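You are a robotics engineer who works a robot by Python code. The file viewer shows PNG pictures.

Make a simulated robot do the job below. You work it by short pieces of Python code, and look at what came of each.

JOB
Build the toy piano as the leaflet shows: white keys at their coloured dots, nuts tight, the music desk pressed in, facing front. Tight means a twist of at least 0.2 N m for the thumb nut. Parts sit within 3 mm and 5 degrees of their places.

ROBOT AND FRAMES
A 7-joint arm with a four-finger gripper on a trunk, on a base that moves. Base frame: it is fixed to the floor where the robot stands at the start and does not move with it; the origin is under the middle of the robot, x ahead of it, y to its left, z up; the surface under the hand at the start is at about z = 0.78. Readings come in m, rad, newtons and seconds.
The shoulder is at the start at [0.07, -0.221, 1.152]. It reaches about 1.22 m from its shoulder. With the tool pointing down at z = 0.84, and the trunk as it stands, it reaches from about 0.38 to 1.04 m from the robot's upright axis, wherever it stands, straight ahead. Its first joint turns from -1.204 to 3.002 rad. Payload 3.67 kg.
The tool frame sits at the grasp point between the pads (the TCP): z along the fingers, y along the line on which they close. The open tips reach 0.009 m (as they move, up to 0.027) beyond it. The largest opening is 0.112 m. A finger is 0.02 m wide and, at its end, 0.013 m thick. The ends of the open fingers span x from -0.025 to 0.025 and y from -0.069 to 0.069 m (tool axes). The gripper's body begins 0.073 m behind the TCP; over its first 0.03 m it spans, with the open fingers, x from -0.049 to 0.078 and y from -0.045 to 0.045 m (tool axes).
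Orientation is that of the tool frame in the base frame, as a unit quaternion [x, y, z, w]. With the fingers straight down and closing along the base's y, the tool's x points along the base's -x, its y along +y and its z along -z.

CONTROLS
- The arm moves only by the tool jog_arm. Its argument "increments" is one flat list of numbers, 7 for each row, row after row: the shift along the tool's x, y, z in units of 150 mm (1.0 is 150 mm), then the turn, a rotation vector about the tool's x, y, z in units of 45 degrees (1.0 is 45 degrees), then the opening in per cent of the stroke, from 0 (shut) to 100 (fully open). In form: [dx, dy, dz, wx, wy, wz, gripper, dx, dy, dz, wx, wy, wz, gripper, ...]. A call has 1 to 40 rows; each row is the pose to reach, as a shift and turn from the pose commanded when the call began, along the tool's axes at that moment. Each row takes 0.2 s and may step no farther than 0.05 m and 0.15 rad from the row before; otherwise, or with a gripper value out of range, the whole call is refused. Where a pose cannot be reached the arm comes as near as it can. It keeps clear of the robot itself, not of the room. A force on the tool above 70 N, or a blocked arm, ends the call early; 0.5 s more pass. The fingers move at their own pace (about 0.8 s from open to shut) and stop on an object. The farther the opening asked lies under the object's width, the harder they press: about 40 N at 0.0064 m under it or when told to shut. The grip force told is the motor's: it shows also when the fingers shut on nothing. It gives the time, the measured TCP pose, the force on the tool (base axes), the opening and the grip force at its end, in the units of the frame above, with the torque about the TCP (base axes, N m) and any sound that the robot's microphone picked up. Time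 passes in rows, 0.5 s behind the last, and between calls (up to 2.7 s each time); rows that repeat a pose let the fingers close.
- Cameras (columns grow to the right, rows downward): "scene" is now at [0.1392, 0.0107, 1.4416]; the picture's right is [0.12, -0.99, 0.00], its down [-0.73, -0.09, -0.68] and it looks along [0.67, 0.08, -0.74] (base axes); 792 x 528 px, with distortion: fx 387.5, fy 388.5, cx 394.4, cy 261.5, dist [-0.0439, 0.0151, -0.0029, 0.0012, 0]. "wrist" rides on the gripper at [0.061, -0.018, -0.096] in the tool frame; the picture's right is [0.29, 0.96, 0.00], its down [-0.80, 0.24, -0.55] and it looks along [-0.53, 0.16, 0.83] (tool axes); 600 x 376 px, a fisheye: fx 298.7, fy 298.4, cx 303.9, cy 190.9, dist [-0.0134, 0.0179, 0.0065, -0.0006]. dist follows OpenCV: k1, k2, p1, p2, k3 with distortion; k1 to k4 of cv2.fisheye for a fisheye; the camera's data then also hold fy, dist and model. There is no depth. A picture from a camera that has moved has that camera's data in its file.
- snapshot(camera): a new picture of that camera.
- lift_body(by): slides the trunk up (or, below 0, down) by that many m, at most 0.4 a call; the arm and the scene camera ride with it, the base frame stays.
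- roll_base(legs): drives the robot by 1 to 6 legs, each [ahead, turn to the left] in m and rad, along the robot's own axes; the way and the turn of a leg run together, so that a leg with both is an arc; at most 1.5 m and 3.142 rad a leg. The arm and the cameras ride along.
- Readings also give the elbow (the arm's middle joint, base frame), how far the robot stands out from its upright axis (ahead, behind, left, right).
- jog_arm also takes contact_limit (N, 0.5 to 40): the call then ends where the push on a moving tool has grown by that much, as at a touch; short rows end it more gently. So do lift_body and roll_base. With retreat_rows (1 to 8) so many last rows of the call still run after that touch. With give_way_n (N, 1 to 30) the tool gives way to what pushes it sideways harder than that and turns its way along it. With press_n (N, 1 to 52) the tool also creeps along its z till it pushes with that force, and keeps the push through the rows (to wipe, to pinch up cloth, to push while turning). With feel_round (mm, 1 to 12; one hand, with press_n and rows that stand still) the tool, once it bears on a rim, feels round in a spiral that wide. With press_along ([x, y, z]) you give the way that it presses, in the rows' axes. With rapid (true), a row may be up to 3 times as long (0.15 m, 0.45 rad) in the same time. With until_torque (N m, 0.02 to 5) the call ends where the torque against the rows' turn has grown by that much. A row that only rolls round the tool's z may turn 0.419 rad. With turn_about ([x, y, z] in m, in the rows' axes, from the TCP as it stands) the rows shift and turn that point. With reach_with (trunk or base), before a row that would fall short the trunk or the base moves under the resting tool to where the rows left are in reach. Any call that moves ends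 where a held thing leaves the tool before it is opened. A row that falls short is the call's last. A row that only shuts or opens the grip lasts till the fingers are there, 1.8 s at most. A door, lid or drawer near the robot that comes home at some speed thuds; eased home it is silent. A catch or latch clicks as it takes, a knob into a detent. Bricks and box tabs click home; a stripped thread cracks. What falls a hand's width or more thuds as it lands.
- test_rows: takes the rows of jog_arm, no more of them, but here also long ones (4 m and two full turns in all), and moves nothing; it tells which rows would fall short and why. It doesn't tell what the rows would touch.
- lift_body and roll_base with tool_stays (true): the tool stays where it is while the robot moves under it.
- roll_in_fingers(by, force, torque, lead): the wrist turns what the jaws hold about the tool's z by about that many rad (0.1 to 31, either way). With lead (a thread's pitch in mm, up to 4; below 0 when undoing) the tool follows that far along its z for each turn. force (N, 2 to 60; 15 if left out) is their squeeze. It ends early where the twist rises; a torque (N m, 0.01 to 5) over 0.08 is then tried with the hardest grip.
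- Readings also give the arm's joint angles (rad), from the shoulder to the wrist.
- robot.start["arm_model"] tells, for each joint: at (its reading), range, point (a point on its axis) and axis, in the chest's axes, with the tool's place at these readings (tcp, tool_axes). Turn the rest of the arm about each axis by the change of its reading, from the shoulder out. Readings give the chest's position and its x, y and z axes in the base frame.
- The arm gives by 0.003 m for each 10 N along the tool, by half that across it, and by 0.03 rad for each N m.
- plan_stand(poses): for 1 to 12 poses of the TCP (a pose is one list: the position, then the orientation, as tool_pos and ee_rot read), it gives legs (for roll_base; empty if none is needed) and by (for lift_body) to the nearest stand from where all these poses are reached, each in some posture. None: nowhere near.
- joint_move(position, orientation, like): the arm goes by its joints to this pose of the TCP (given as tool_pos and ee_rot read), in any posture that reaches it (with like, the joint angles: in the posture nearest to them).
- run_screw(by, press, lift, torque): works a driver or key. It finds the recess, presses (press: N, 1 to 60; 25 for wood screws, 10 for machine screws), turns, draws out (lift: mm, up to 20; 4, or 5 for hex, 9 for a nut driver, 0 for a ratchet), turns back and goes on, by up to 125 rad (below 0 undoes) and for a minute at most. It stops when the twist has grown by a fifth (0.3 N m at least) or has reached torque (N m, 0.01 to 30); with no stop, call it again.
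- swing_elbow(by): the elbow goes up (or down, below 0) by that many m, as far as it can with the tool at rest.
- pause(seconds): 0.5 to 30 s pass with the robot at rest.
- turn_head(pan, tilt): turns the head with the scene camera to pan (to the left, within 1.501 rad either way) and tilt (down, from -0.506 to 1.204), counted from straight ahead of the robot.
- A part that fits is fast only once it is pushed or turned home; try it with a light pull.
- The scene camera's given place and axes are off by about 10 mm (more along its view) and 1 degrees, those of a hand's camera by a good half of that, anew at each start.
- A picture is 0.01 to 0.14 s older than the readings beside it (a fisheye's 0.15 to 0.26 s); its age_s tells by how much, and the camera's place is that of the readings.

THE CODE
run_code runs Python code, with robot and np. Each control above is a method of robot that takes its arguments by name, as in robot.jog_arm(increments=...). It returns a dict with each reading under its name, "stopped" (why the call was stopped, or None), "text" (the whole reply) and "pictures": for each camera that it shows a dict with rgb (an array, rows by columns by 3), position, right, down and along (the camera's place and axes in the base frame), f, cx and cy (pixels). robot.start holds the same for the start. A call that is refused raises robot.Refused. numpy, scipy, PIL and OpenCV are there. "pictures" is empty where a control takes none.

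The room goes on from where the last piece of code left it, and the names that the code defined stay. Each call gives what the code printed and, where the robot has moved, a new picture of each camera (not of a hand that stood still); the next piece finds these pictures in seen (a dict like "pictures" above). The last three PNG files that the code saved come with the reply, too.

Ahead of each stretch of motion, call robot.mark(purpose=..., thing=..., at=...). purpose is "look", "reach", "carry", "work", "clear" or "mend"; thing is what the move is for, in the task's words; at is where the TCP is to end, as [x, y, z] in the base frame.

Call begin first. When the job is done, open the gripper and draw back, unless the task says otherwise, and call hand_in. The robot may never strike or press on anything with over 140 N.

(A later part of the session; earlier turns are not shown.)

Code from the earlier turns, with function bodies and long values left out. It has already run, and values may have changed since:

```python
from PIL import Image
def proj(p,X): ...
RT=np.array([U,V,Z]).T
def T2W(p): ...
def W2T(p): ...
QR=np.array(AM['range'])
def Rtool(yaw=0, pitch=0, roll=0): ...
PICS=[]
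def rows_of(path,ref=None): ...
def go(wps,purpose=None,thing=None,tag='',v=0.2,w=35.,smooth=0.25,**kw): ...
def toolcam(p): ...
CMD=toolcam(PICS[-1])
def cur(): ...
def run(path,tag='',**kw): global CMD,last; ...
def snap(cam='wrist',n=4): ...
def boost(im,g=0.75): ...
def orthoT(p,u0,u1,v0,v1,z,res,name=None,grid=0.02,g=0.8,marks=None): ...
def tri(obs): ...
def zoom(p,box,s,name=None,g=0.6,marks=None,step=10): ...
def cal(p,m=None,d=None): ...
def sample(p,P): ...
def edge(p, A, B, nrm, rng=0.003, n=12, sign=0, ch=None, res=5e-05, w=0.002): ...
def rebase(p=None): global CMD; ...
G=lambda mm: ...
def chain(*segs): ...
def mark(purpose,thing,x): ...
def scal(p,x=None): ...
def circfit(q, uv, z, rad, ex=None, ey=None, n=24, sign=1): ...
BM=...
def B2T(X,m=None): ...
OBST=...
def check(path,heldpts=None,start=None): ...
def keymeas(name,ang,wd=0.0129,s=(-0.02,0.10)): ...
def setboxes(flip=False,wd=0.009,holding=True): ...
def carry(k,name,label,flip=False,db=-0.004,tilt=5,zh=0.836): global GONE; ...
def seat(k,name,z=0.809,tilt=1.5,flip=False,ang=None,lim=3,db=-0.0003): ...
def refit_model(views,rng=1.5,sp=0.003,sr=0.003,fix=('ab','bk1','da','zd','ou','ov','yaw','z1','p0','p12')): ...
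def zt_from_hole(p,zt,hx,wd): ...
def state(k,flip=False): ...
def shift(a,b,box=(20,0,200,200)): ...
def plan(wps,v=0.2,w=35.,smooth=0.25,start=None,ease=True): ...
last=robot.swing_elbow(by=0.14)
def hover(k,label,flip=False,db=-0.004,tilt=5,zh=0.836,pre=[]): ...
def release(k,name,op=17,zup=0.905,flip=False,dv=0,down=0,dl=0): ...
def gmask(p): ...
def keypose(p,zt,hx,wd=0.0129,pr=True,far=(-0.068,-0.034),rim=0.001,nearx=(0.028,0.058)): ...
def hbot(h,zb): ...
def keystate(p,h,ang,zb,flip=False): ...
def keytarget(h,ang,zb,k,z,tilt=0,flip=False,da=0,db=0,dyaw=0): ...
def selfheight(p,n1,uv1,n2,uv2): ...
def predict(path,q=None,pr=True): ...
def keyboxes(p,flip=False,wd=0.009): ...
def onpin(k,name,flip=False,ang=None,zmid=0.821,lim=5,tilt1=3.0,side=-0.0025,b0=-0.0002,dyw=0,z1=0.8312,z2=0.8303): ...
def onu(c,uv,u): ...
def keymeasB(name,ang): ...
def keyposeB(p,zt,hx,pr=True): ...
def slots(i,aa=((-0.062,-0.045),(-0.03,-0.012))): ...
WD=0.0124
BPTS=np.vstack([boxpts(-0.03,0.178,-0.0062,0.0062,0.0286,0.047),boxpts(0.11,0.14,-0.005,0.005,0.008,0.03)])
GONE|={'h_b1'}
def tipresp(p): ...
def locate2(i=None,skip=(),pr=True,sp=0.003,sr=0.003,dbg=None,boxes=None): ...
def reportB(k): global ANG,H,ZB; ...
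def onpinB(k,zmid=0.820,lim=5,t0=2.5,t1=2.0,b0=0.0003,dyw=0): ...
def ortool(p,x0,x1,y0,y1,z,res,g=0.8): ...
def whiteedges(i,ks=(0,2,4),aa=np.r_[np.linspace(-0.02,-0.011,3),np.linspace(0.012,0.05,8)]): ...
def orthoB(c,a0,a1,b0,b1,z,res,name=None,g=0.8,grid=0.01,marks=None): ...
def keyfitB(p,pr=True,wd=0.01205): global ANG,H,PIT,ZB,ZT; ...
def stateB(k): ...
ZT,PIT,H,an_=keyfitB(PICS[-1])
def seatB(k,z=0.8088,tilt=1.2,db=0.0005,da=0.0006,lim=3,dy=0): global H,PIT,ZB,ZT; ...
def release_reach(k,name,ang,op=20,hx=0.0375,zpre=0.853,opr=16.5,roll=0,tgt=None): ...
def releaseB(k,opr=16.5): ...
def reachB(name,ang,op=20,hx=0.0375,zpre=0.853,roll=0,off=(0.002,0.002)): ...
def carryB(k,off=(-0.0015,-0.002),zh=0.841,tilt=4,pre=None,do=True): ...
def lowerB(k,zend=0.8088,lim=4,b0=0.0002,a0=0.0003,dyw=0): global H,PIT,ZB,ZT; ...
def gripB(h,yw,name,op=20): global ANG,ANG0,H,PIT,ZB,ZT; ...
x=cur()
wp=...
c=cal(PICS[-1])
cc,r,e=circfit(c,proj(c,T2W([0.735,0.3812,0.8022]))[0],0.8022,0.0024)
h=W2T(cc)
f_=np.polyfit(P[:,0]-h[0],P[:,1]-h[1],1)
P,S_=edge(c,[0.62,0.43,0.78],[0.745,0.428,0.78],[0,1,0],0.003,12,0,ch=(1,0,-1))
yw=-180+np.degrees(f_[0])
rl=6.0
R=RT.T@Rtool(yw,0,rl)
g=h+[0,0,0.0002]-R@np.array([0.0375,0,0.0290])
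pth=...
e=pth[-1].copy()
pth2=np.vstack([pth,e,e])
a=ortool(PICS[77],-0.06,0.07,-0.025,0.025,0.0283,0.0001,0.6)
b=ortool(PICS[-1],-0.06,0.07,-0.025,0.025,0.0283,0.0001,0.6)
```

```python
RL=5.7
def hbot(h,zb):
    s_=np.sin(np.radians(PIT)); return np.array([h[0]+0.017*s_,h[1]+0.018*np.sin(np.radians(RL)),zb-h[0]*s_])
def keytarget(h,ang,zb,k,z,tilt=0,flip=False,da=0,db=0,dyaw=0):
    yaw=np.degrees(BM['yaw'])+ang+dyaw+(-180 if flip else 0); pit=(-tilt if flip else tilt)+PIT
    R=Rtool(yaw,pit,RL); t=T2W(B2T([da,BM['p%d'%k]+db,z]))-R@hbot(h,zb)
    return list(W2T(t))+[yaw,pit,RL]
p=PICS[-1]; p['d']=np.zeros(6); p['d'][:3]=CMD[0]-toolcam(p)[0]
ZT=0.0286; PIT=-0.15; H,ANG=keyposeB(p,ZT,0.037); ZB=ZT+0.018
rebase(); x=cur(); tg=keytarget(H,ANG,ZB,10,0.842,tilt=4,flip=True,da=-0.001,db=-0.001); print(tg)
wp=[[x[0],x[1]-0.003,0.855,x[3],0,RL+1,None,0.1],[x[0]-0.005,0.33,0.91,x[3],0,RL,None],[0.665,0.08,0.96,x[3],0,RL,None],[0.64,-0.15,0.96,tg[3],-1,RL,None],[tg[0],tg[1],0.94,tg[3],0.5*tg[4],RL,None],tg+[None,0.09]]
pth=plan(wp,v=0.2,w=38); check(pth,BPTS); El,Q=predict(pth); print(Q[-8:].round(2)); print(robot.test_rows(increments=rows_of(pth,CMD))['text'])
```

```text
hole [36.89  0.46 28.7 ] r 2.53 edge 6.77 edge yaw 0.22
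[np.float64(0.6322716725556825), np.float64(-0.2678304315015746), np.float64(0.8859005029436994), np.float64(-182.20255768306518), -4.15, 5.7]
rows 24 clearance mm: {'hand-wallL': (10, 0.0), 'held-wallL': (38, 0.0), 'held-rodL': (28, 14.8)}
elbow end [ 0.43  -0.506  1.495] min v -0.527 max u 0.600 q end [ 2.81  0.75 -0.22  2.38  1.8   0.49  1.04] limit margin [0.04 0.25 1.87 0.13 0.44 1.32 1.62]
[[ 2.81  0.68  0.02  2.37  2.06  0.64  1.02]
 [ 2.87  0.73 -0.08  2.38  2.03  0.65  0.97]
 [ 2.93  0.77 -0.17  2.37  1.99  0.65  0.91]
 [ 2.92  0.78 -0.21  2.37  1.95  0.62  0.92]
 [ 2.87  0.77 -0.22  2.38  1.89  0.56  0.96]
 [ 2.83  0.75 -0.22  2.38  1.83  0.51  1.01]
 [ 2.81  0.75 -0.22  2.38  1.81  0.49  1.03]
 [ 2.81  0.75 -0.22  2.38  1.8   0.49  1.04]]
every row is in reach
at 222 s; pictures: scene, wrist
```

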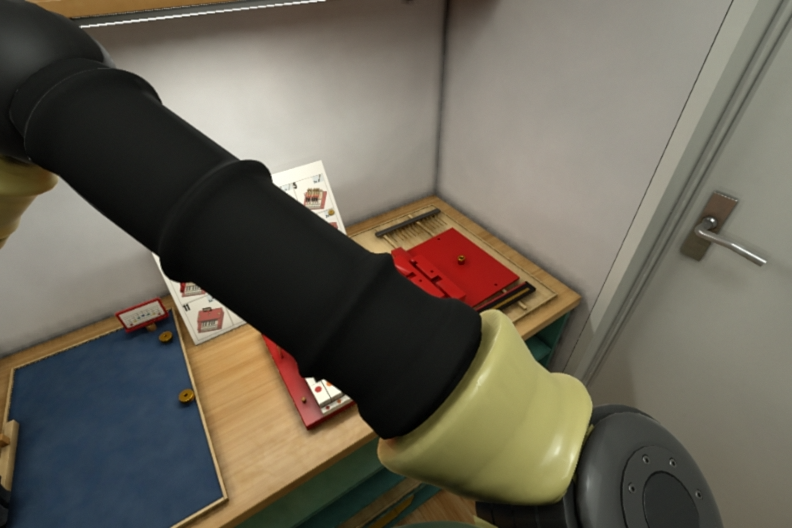

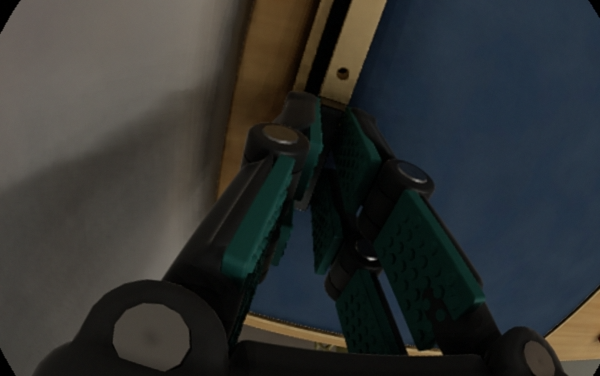

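```python
wp=[[x[0],x[1]-0.003,0.855,x[3],0,RL+1,None,0.1],[x[0]-0.005,0.33,0.91,x[3],0,RL,None],[0.665,0.08,0.958,x[3],0,RL-1,None],[0.642,-0.13,0.955,tg[3],-1.5,RL-2,None],[tg[0],tg[1],0.915,tg[3],0.8*tg[4],RL,None],tg+[None,0.08]]
pth=plan(wp,v=0.2,w=38); check(pth,BPTS); El,Q=predict(pth)
mark('carry','black key',pth[-1]); run(pth,'black hover'); ms=reportB(10)
orthoB(cal(PICS[-1]),-0.03,0.06,BM['p10']-0.05,BM['p10']+0.05,0.8244,0.0001,'a.png'); whiteedges(len(PICS)-1,(9,11)); whiteedges(80,(9,11))
a=ortool(PICS[78],-0.06,0.07,-0.025,0.025,0.0283,0.0001,0.6); b=ortool(PICS[-1],-0.06,0.07,-0.025,0.025,0.0283,0.0001,0.6); Image.fromarray(np.hstack([a,b])).save('b.png')
```

```text
rows 23 clearance mm: {'hand-wallL': (10, 0.0), 'held-wallL': (38, 0.0), 'held-rodL': (24, 15.3)}
elbow end [ 0.433 -0.495  1.503] min v -0.507 max u 0.600 q end [ 2.8   0.72 -0.23  2.38  1.83  0.46  1.02] limit margin [0.11 0.25 1.87 0.13 0.44 1.32 1.62]
stopped: None | t 226.8 | T [ 0.6358 -0.2692  0.8838] | F [0.1, 0.0, 0.7] M [0.0, 0.02, -0.02] | w 0.0111 39.2
  q [2.8, 0.731, -0.229, 2.379, 1.815, 0.468, 1.025] elbowT [ 0.435 -0.497  1.498] []
  # 83 cam-derived T [ 0.6336 -0.2682  0.8849] [-182.15   -4.17    5.6 ] | minus cmd mm [ 1.3 -0.4 -1. ] read-cmd [ 3.6 -1.3 -2.1]
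located2: edges 38 tips [np.int64(0), np.int64(1), np.int64(2), np.int64(3), np.int64(4), np.int64(5), np.int64(6), np.int64(7), np.int64(8), np.int64(9), np.int64(11), np.int64(12)] mad 0.12 tip res [0.3 0.3 0.2 0.1 0.2 0.2 0.3 0.2 0.2 0.2 1.3 0.4] 
  true [ 0.6367 -0.2706  0.8849] [-182.11   -3.96    5.89] d [ 3.1 -2.3 -0. ] [0.3  0.2  0.06] true-cmd [ 4.4 -2.7 -1. ]
hole [37.01  0.36 28.7 ] r 2.52 edge 6.64 edge yaw -0.11
>> hole off pin mm [ 3.49 -3.24] z 0.8409 yaw 0.11 pitch 3.80  nose off -3.37 tail off -2.96
9 1 [nan nan 6.2 6.  6.1 6.  nan nan nan nan nan]
9 -1 [ nan  nan  nan -6.3 -6.2 -6.3 -6.2  nan  nan  nan  nan]
11 1 [nan nan 6.8 4.4 6.4 6.5 6.6 7.3 nan nan nan]
11 -1 [ nan  nan -6.3 -6.5 -6.5 -6.6 -6.6 -6.6 -6.6  nan  nan]
[-20. -16. -11.  12.  17.  23.  28.  34.  39.  45.  50.]
9 1 [7.1 7.  6.8 6.6 6.6 6.6 6.7 nan nan nan nan]
9 -1 [-5.5 -5.6 -5.6 -5.6 -5.6 -5.5 -5.5 -5.5  nan  nan  nan]
11 1 [nan 6.7 6.8 6.4 6.4 6.4 6.4 6.3 6.3 6.2 nan]
11 -1 [-5.8 -5.7 -5.7 -5.9 -5.9 -5.9 -6.  -6.  -6.  -5.9 -6. ]
[-20. -16. -11.  12.  17.  23.  28.  34.  39.  45.  50.]
at 227 s; pictures: scene, wrist, a.png, b.png
```

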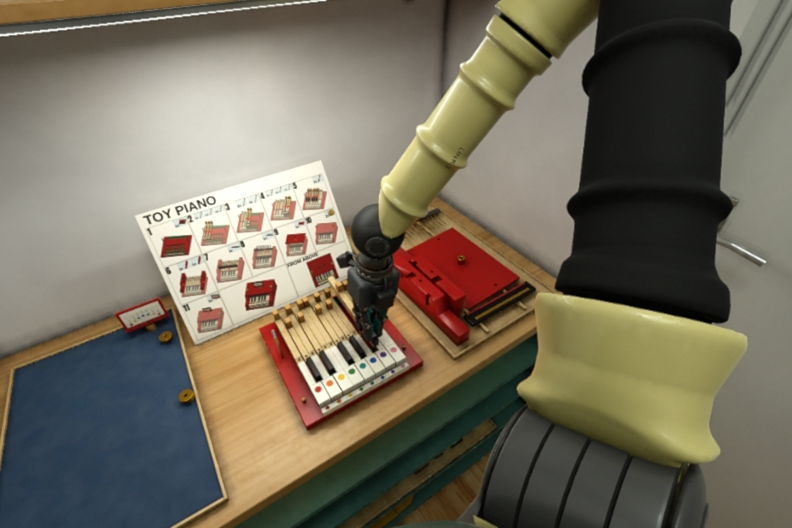

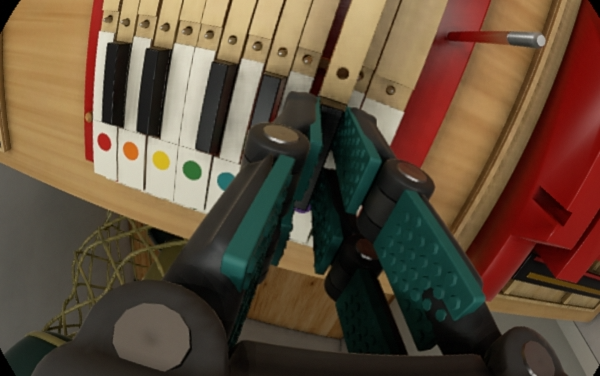

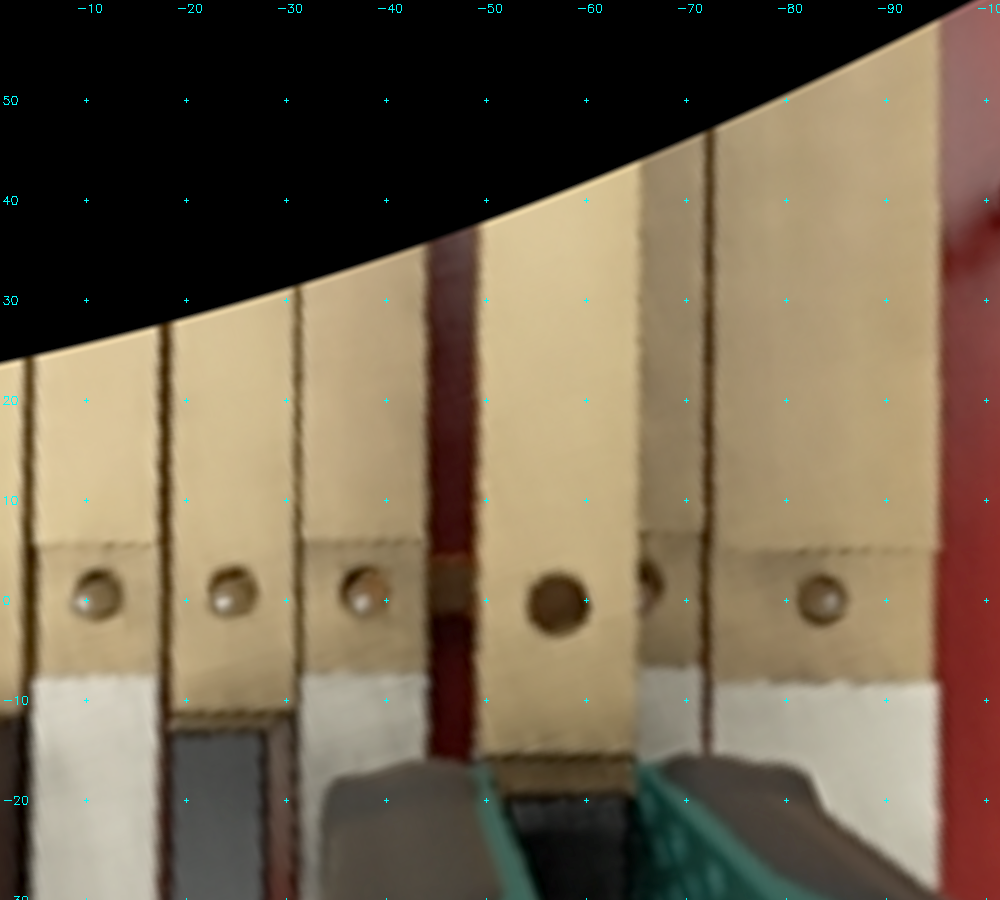

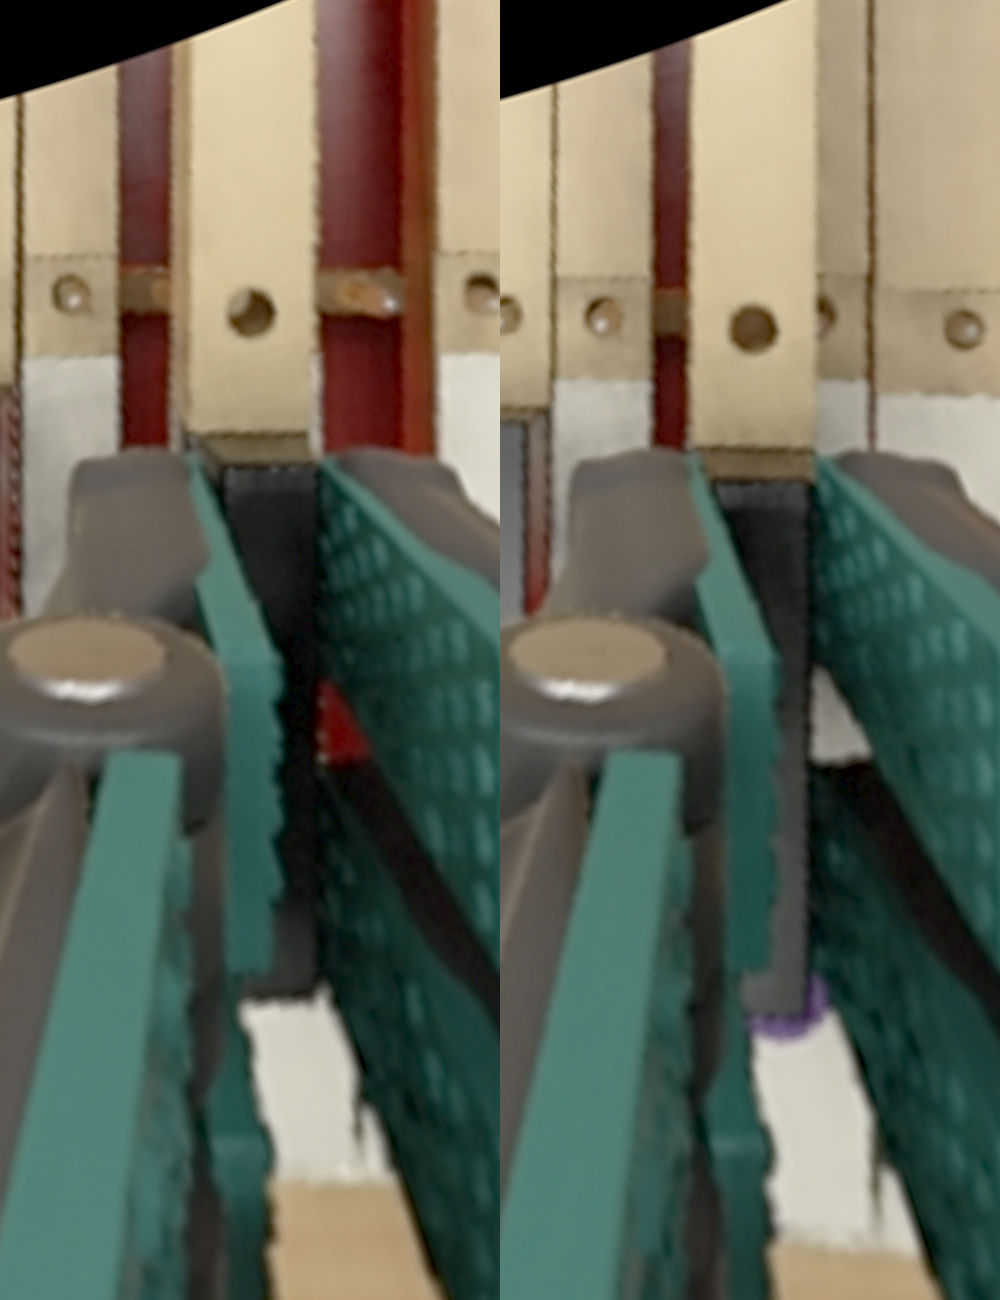

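```python
RL=5.9
rebase(); x=cur(); k=10
Hb,ya,pi_=keystate(PICS[-1],H,ANG,ZB,True); da,db,dy=0.0002,-0.0001,0.03
ws=[keytarget(H,ANG,ZB,k,z,tl,True,da+ex,db,dy) for z,tl,ex in((Hb[2]-0.001,pi_,0),(0.8305,2.8,0),(0.822,2.4,0),(0.8098,1.2,0.0003))]
go([ws[0]+[None,0.01],ws[1]+[None],ws[2]+[None,0.015],ws[3]+[None]],'carry','black key onto its pins',tag='black seat',v=0.022,smooth=0.08,contact_limit=4)
setboxes(True,WD/2+0.0025); ms=locate2(skip=(k,)); H,_=keyposeB(PICS[-1],ZT,H[0]); stateB(k); print(W2T(last['force']),W2T(last['moment']))
orthoB(cal(PICS[-1]),-0.03,0.06,BM['p%d'%k]-0.05,BM['p%d'%k]+0.05,0.8244,0.0001,'a.png');
```

```text
stopped: None | t 229.6 | T [ 0.6342 -0.2665  0.8562] | F [0.5, -1.0, -0.3] M [0.01, 0.02, 0.0] | w 0.0111 39.7
  q [2.712, 0.75, -0.195, 2.351, 1.815, 0.464, 1.025] elbowT [ 0.462 -0.497  1.478] []
  # 84 cam-derived T [ 0.6332 -0.2659  0.856 ] [-182.15   -1.6     5.93] | minus cmd mm [-2.7  1.4  0.4] read-cmd [-1.6  0.8  0.6]
located2: edges 27 tips [np.int64(0), np.int64(1), np.int64(2), np.int64(3), np.int64(4), np.int64(5), np.int64(6), np.int64(7), np.int64(8), np.int64(9), np.int64(11), np.int64(12)] mad 0.11 tip res [0.2 0.1 0.1 0.1 0.  0.1 0.2 0.1 0.1 0.2 0.3 0.2] 
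  true [ 0.636  -0.267   0.8543] [-182.04   -1.43    6.1 ] d [ 2.8 -1.1 -1.7] [0.17 0.16 0.12] true-cmd [ 0.1  0.3 -1.3]
hole [36.98  0.42 28.7 ] r 2.59 edge 6.66 edge yaw 0.19
>> hole bottom off pin mm [0.66 0.41] top [0.26 0.34] z 0.8085 yaw 0.18 pitch 1.27 tail z 0.8112 nose z 0.8071
[ 0.1954 -1.1008 -0.3   ] [0.0153 0.0163 0.    ]
at 230 s; pictures: scene, wrist, a.png
```

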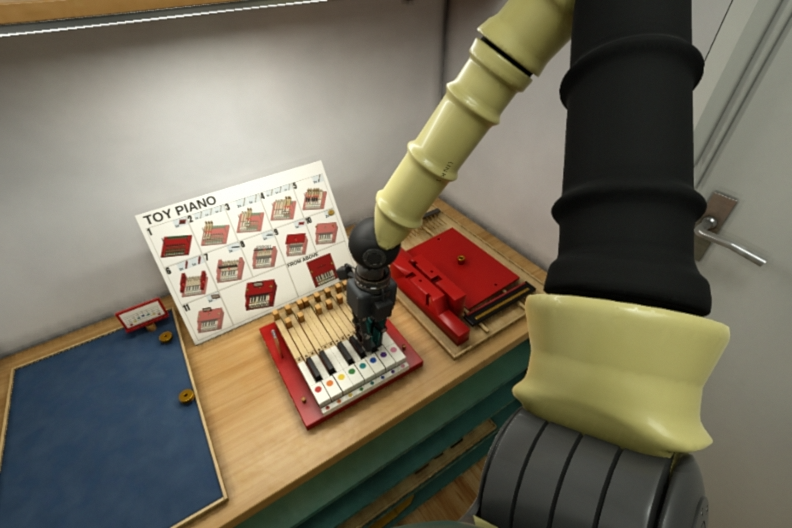

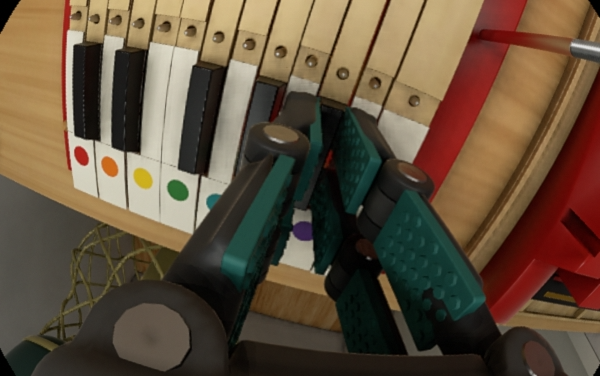

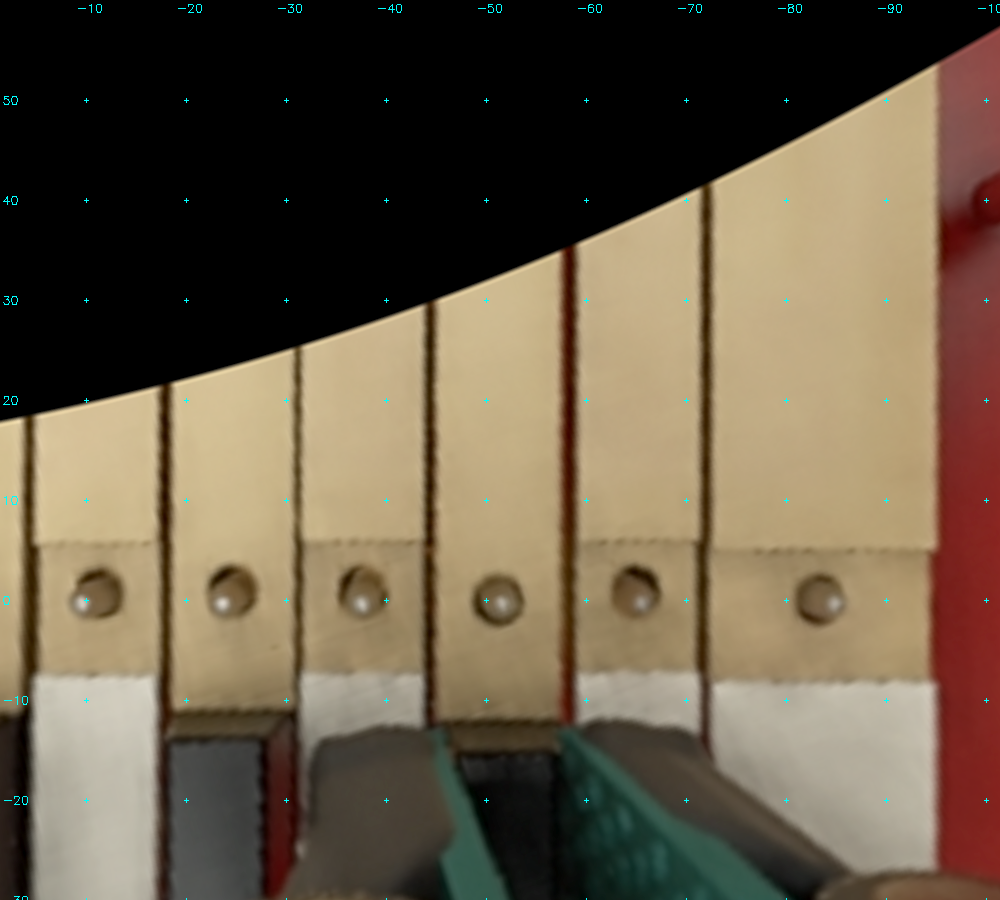

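```python
S4=snap('scene',8); zoom(S4,(365,190,565,370),7,'a.png',0.7,None,10)
c=cal(PICS[1]); 
def leafview(p,name,res=0.0003,box=(0.05,-0.39,0.0,0.31)):
    s_,w_=np.meshgrid(np.arange(box[3],box[2],-res),np.arange(box[0],box[1],-res),indexing='ij')
    P=np.stack([0.865+0.447*s_+0.035*(w_+0.17),w_,0.78+0.894*s_],-1)
    im=np.clip(sample(p,T2W(P.reshape(-1,3)).reshape(P.shape)),0,255).astype(np.uint8); im=boost(im,0.9); Image.fromarray(im).save(name); return im
leafview(c,'b.png',0.00028)
zoom(PICS[80],(440,0,600,300),4.5,'c.png',0.7,None,10);
```

```text
at 230 s; pictures: a.png, b.png, c.png
```

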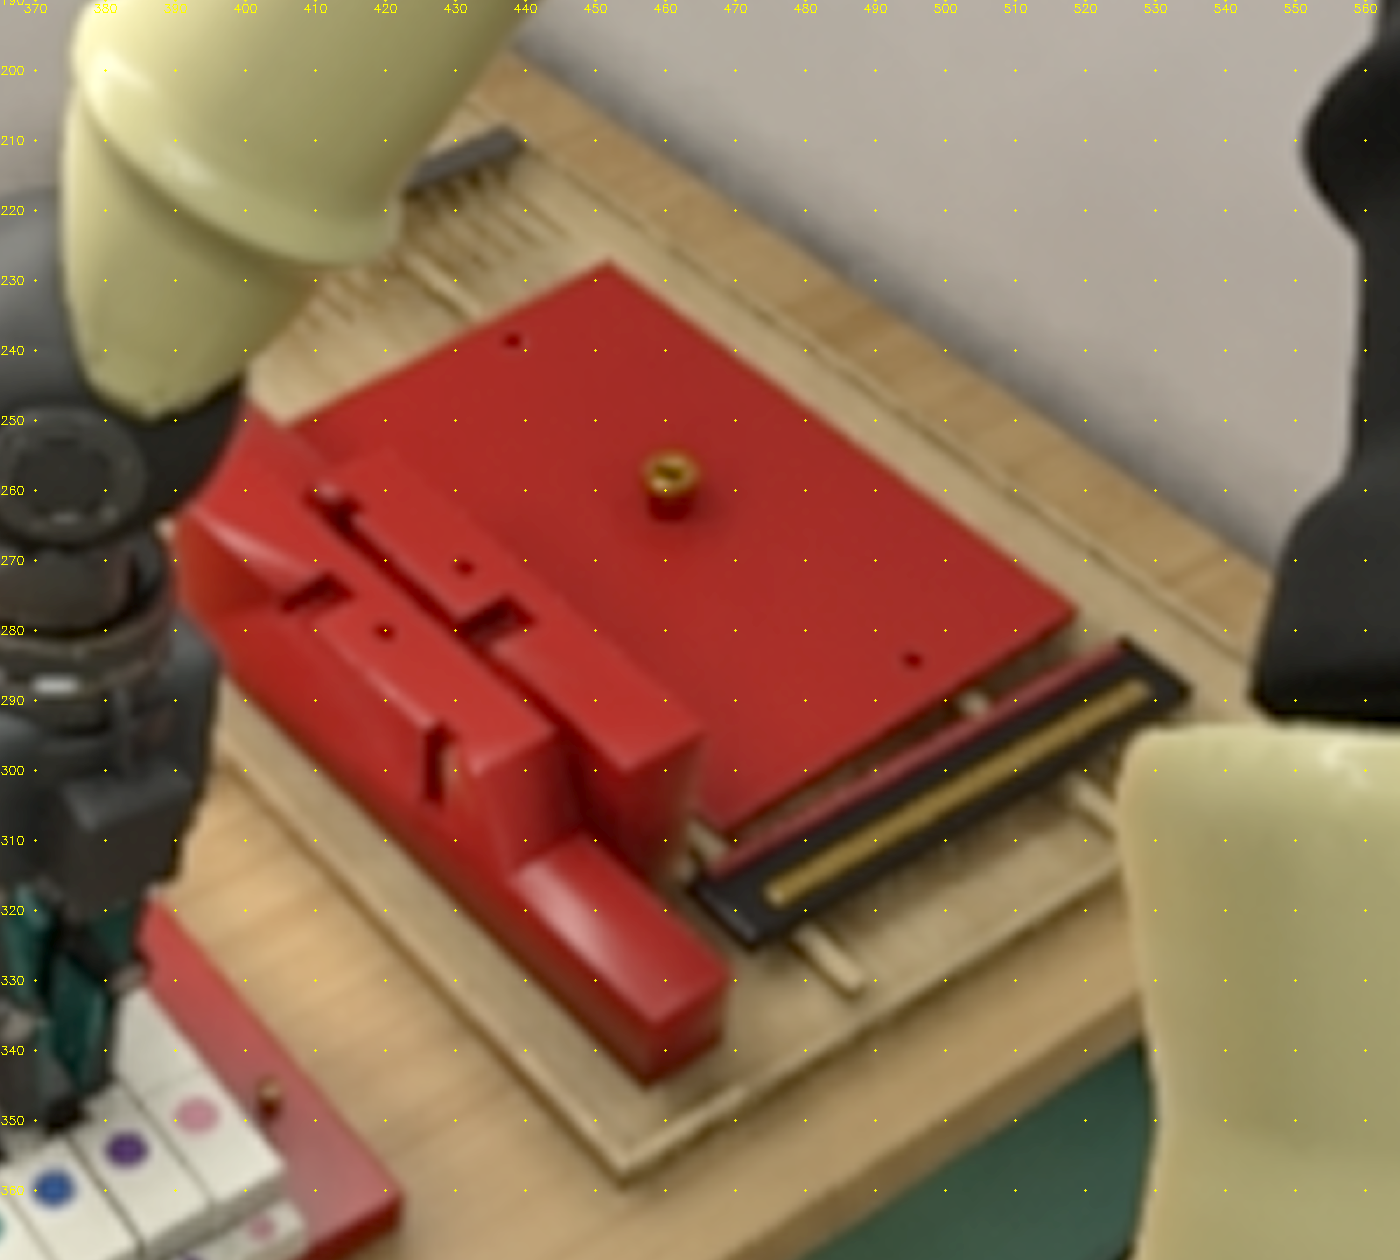

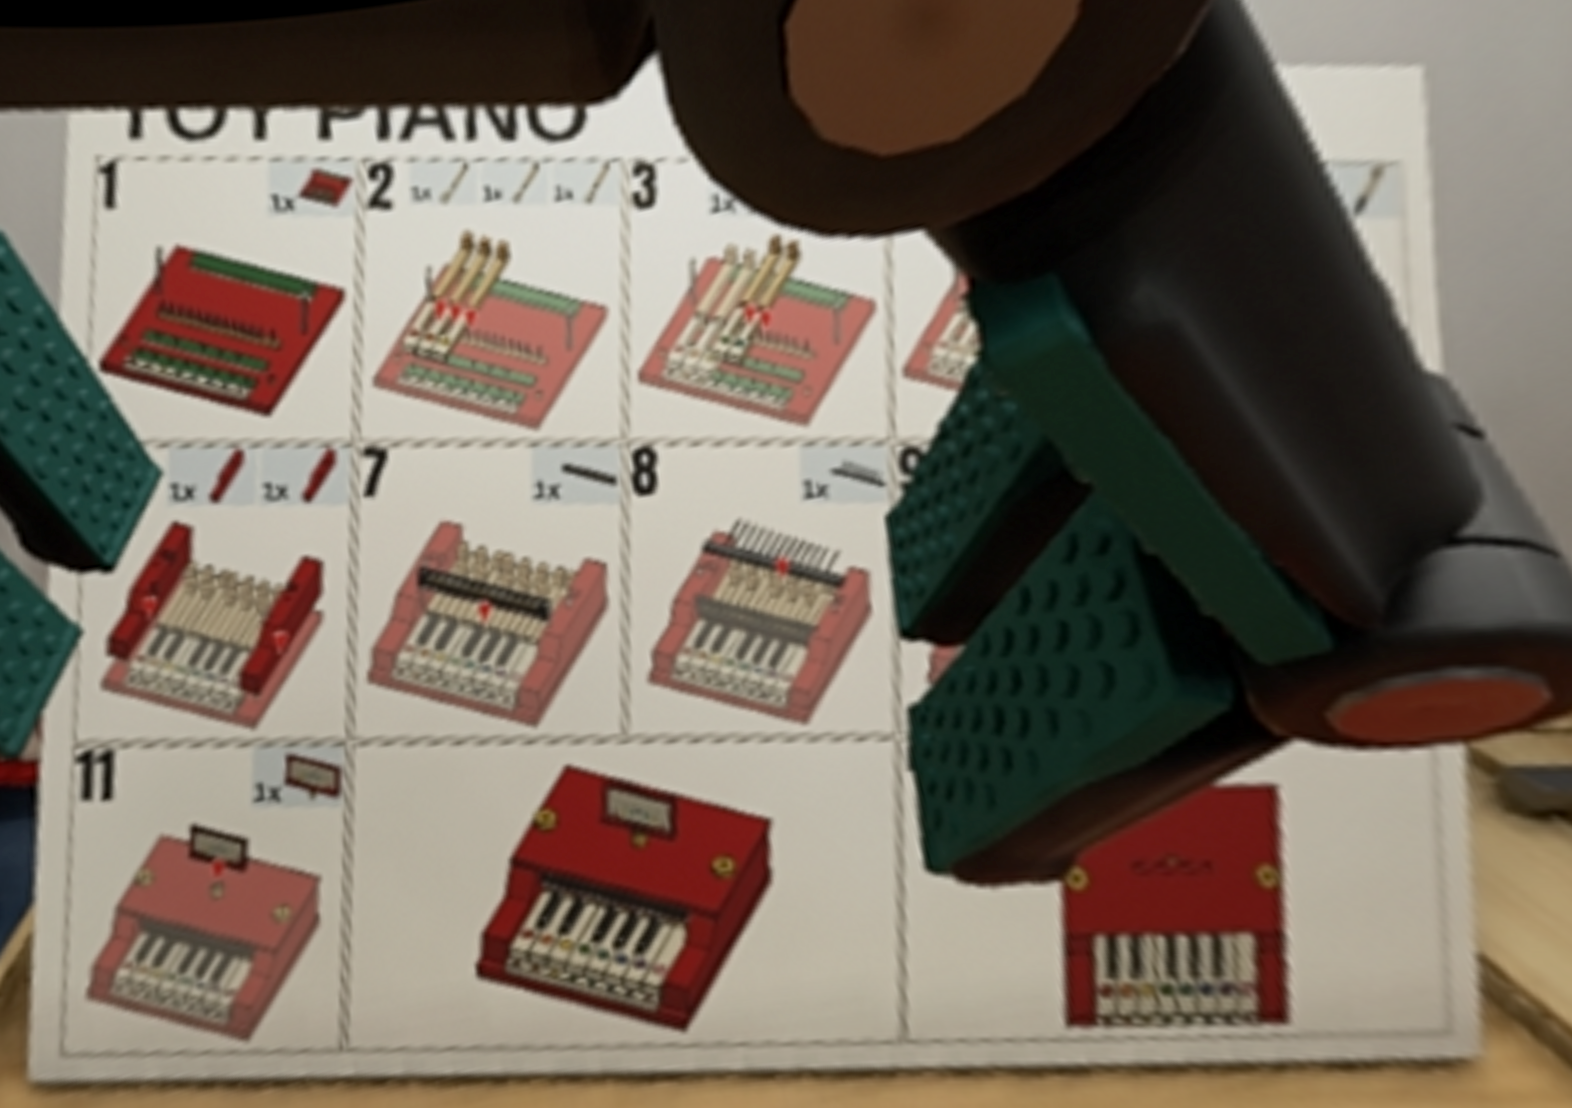

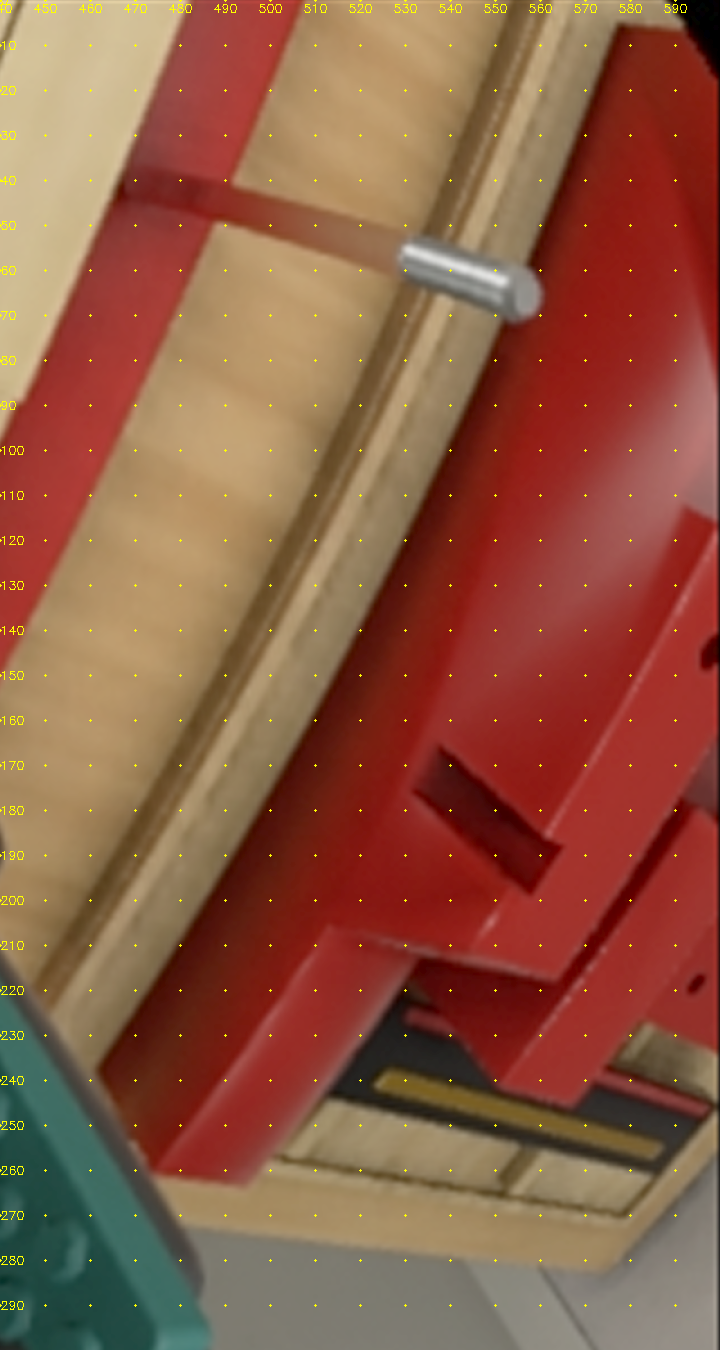

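```python
sc=scal(S4); w80=cal(PICS[80])
obs={'A tall FL':((432.1,300),(543.3,210.5)),'A tall FR':((444,293.6),(564,217.8)),'A low FL':((458.1,335.7),(473.3,260)),'A low FR':((469.3,329.3),(494,262.9)),'A hole':((420,280.3),(598,145.5)),'B top NL':((454.3,299.7),(551,241.5)),'B top NR':((465.7,293.1),(567.5,245.5)),'lid hole':((495.3,284.3),(594.7,218.6)),'A low BL':((438.3,315.7),(513.3,206.2))}
for k,(a,b) in obs.items():
    X,r=tri([(sc,a),(w80,b)]); print(k,W2T(X),r)
zoom(PICS[83],(430,0,600,330),4,'a.png',0.7,None,10); zoom(PICS[49],(0,0,250,376),3.5,'b.png',0.7,None,10); zoom(PICS[58],(350,0,600,376),3.5,'c.png',0.7,None,10);
```

```text
A tall FL [ 0.6282 -0.4275  0.8528] [array([-0. ,  0.2]), array([0.4, 0.1])]
A tall FR [ 0.628  -0.4614  0.8533] [array([-0.,  0.]), array([0.1, 0. ])]
A low FL [ 0.5397 -0.4281  0.8196] [array([-0.,  0.]), array([0.1, 0. ])]
A low FR [ 0.5392 -0.46    0.8191] [array([ 0.1, -0.2]), array([-0.3, -0.1])]
A hole [ 0.695  -0.4461  0.8521] [array([ 0. , -0.3]), array([-0.7, -0. ])]
B top NL [ 0.6014 -0.4684  0.8527] [array([ 0. , -0.2]), array([-0.4, -0.1])]
B top NR [ 0.6012 -0.5019  0.853 ] [array([-0.,  0.]), array([0., 0.])]
lid hole [ 0.6174 -0.624   0.7997] [array([ 0. , -0.2]), array([-0.4, -0. ])]
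A low BL [ 0.6081 -0.4313  0.8185] [array([ 0. , -0.1]), array([-0.3, -0.1])]
at 230 s; pictures: a.png, b.png, c.png
```

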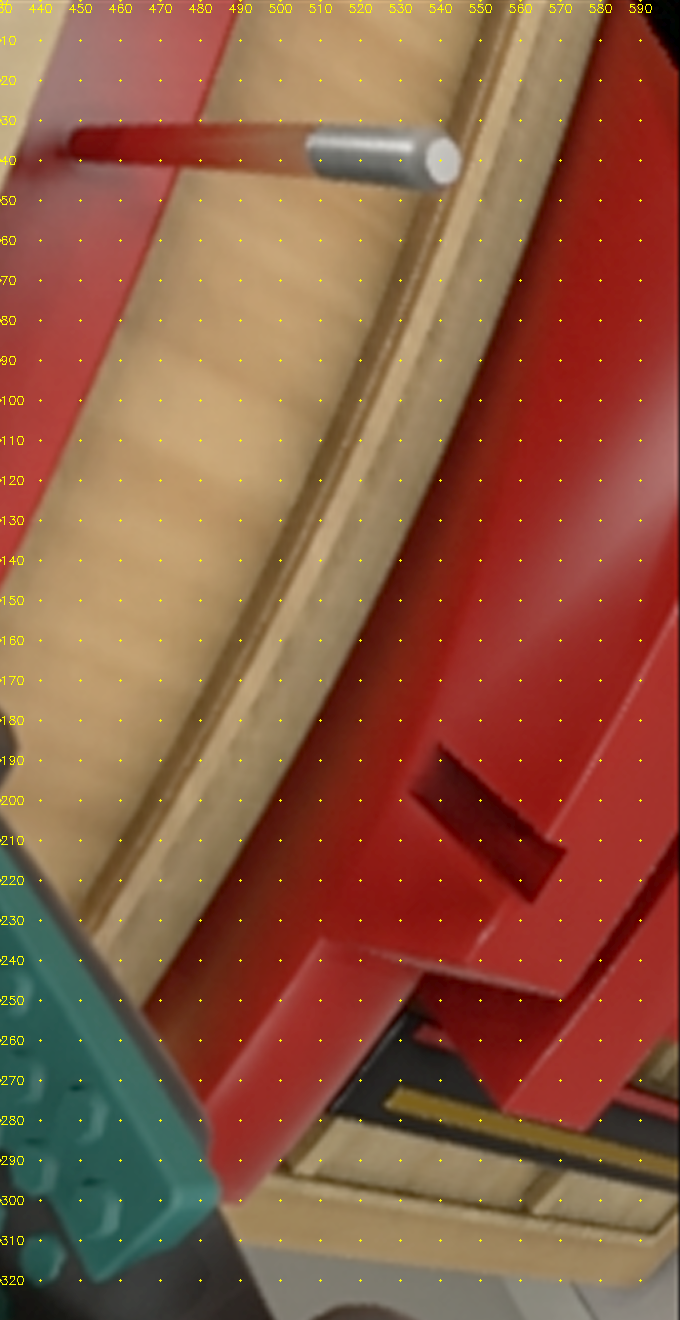

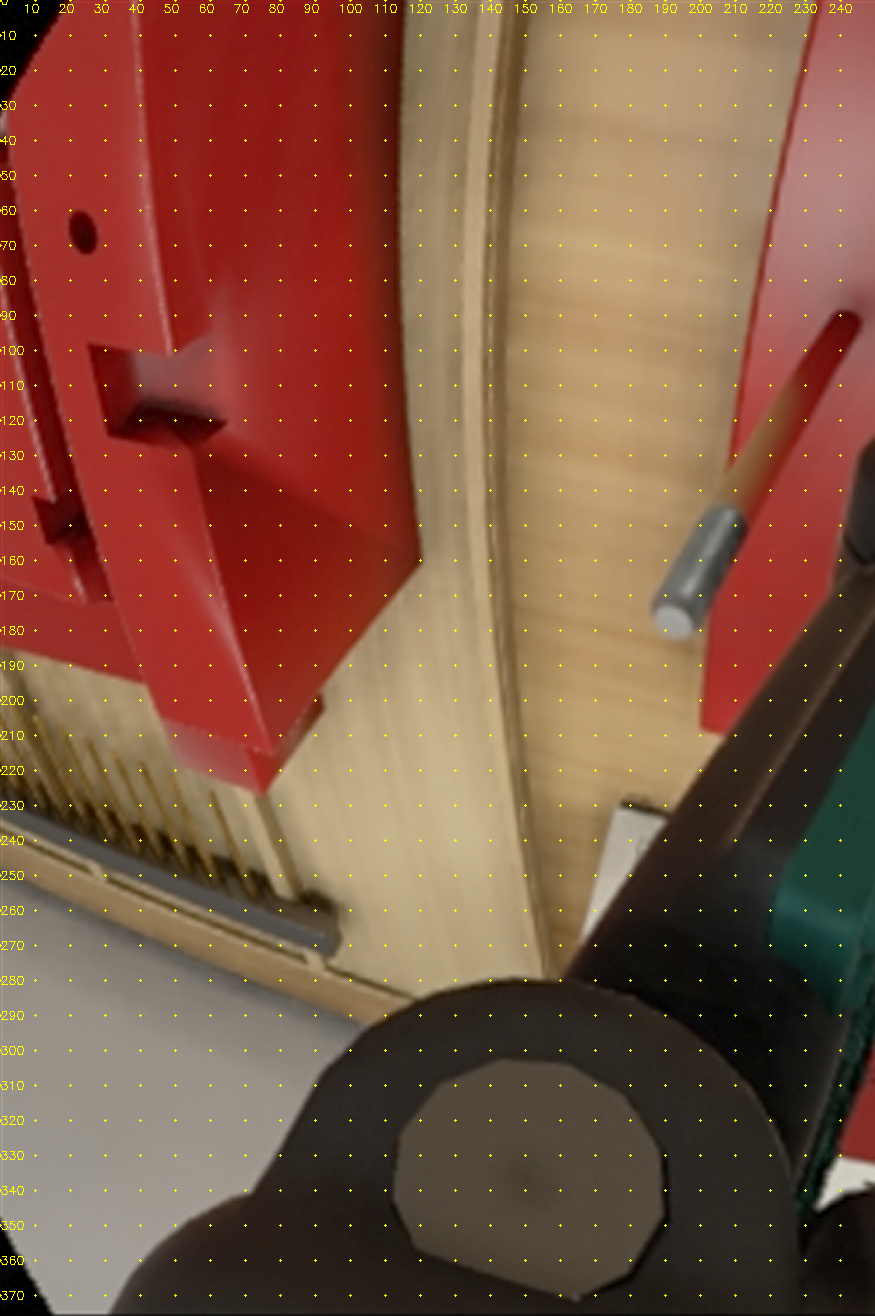

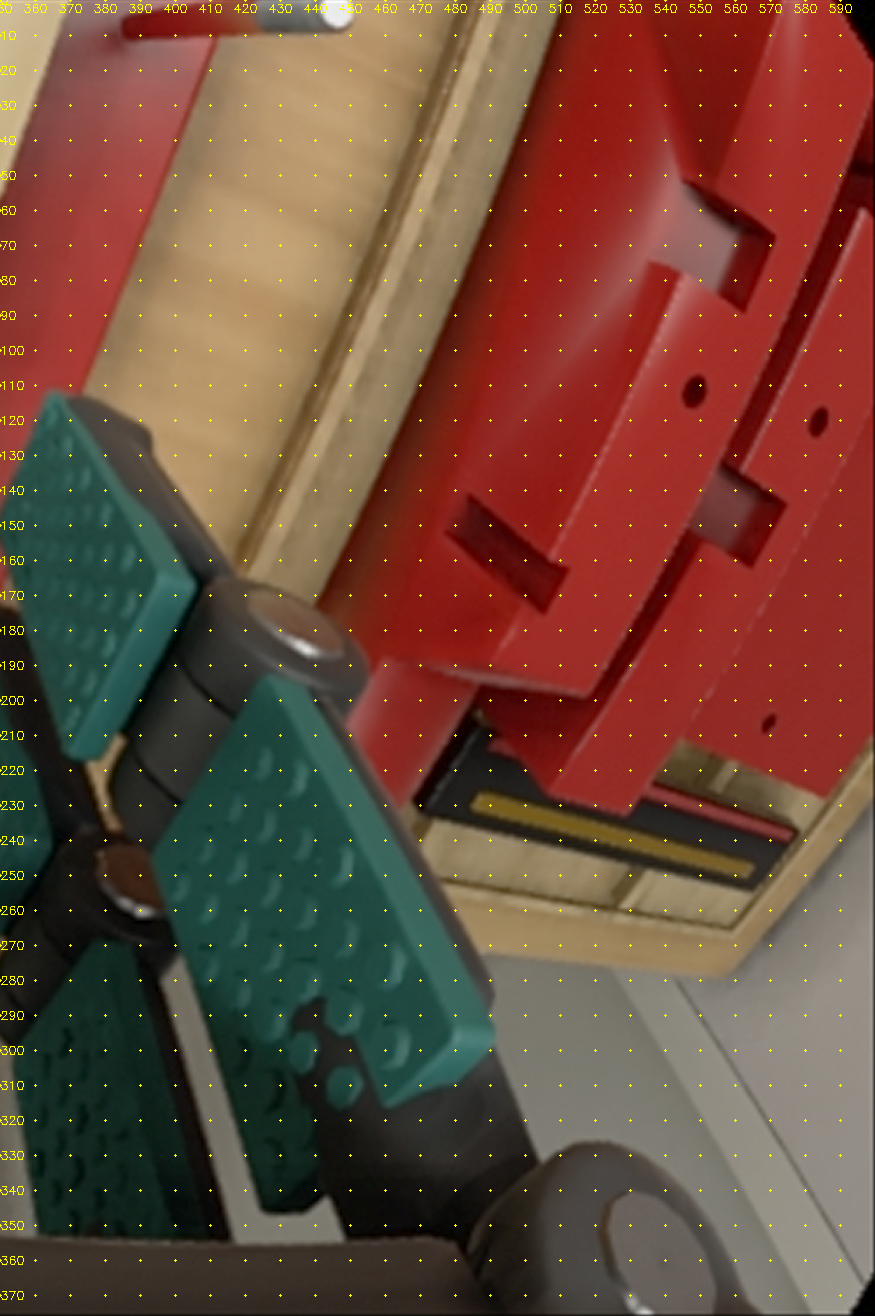

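```python
w58=cal(PICS[58]); w49=cal(PICS[49]); w83=cal(PICS[83])
obs={'fb near-left top':[(sc,(472.3,323.5)),(w58,(468.8,228.8))],'fb near-right top':[(sc,(535.3,288.3)),(w58,(565.5,253.5))],'gold L':[(sc,(475.3,317.6)),(w58,(485.3,229))],'gold R':[(sc,(528,288.2)),(w58,(564.6,248.8))],
'B hole':[(sc,(431.4,271)),(w58,(584,120.8))],'A hole':[(sc,(420,280.3)),(w58,(548.3,111.8)),(w49,(23.7,66.3))],'A back top L':[(sc,(391.4,262.1)),(w49,(78.5,214.5))],'A back bot L':[(w49,(120.3,160.5)),(w80,(577,6.2))],'A front bot L':[(sc,(457.9,345)),(w80,(462,239))]}
for k,o in obs.items():
    X,r=tri(o); print(k,W2T(X),r)
orthoT(w49,0.66,0.86,-0.47,-0.36,0.785,0.0002,'a.png',0.01); orthoT(w58,0.50,0.72,-0.54,-0.36,0.853,0.0002,'b.png',0.01)
RL=0; rebase(); x=cur()
for yaw in(-182,-2):
    wp=[[x[0],x[1],0.92,x[3],0,2,G(16)],[0.58,-0.40,0.92,yaw,0,0,G(46)],[0.567,-0.444,0.83,yaw,0,0,G(46)],[0.567,-0.434,0.89,yaw,0,0,G(46)],[0.69,-0.434,0.89,yaw,0,0,G(46)],[0.69,-0.434,0.855,yaw,0,0,G(46)],[0.69,-0.434,0.97,yaw,0,0,G(46)],[0.717,-0.331,0.97,yaw,0,0,G(46)]]
    pth=plan(wp,v=0.2,w=38,smooth=0.22); El,Q=predict(pth); print(len(pth),Q.min(0).round(2),Q.max(0).round(2))
print(QR)
```

```text
fb near-left top [ 0.5578 -0.4886  0.7984] [array([-0.3,  0.5]), array([1.2, 0.5])]
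fb near-right top [ 0.5503 -0.6941  0.7996] [array([ 0.1, -0.5]), array([-0.8, -0.2])]
gold L [ 0.5646 -0.5044  0.8029] [array([-0.1,  0.1]), array([0.3, 0.1])]
gold R [ 0.5594 -0.677   0.8023] [array([ 0.1, -0.4]), array([-0.7, -0.2])]
B hole [ 0.7047 -0.488   0.8523] [array([ 0.1, -0.4]), array([-1. , -0.1])]
A hole [ 0.6956 -0.4467  0.8514] [array([ 0.1, -0.3]), array([-0.7, -0.1]), array([ 0.2, -0.2])]
A back top L [ 0.7858 -0.4237  0.8574] [array([-1.6, -0.7]), array([-2.9, -5.8])]
A back bot L [ 0.7988 -0.4302  0.7841] [array([ 0.1, -0.1]), array([ 0.1, -0. ])]
A front bot L [ 0.5386 -0.4305  0.7865] [array([-0.1,  0.3]), array([0.6, 0.2])]
elbow end [ 0.396 -0.531  1.495] min v -0.582 max u 0.451 q end [ 2.91  0.79 -0.17  2.14  2.12  0.85  0.68] limit margin [-0.16  1.14  1.87  0.13  0.75  1.12  2.01]
22 [ 2.75  0.74 -0.7   2.12  1.75  0.51  0.51] [ 3.13  0.92 -0.17  2.39  2.12  0.88  0.99]
elbow end [ 0.38  -0.642  1.347] min v -0.674 max u 0.451 q end [ 2.96  1.17  0.03  2.14  1.83  1.23 -2.28] limit margin [-0.45  1.14  1.74  0.12  0.89  0.76  0.52]
42 [ 2.75  0.74 -0.82  2.12  1.6   0.51 -2.48] [3.41 1.23 0.03 2.39 1.97 1.24 0.99]
[[-1.1519  2.9671]
 [-0.4014  2.5656]
 [-2.5656  2.5656]
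 [ 0.0349  2.5133]
 [-2.8623  2.8623]
 [-2.0071  2.0071]
 [-3.002   3.002 ]]
at 230 s; pictures: a.png, b.png
```

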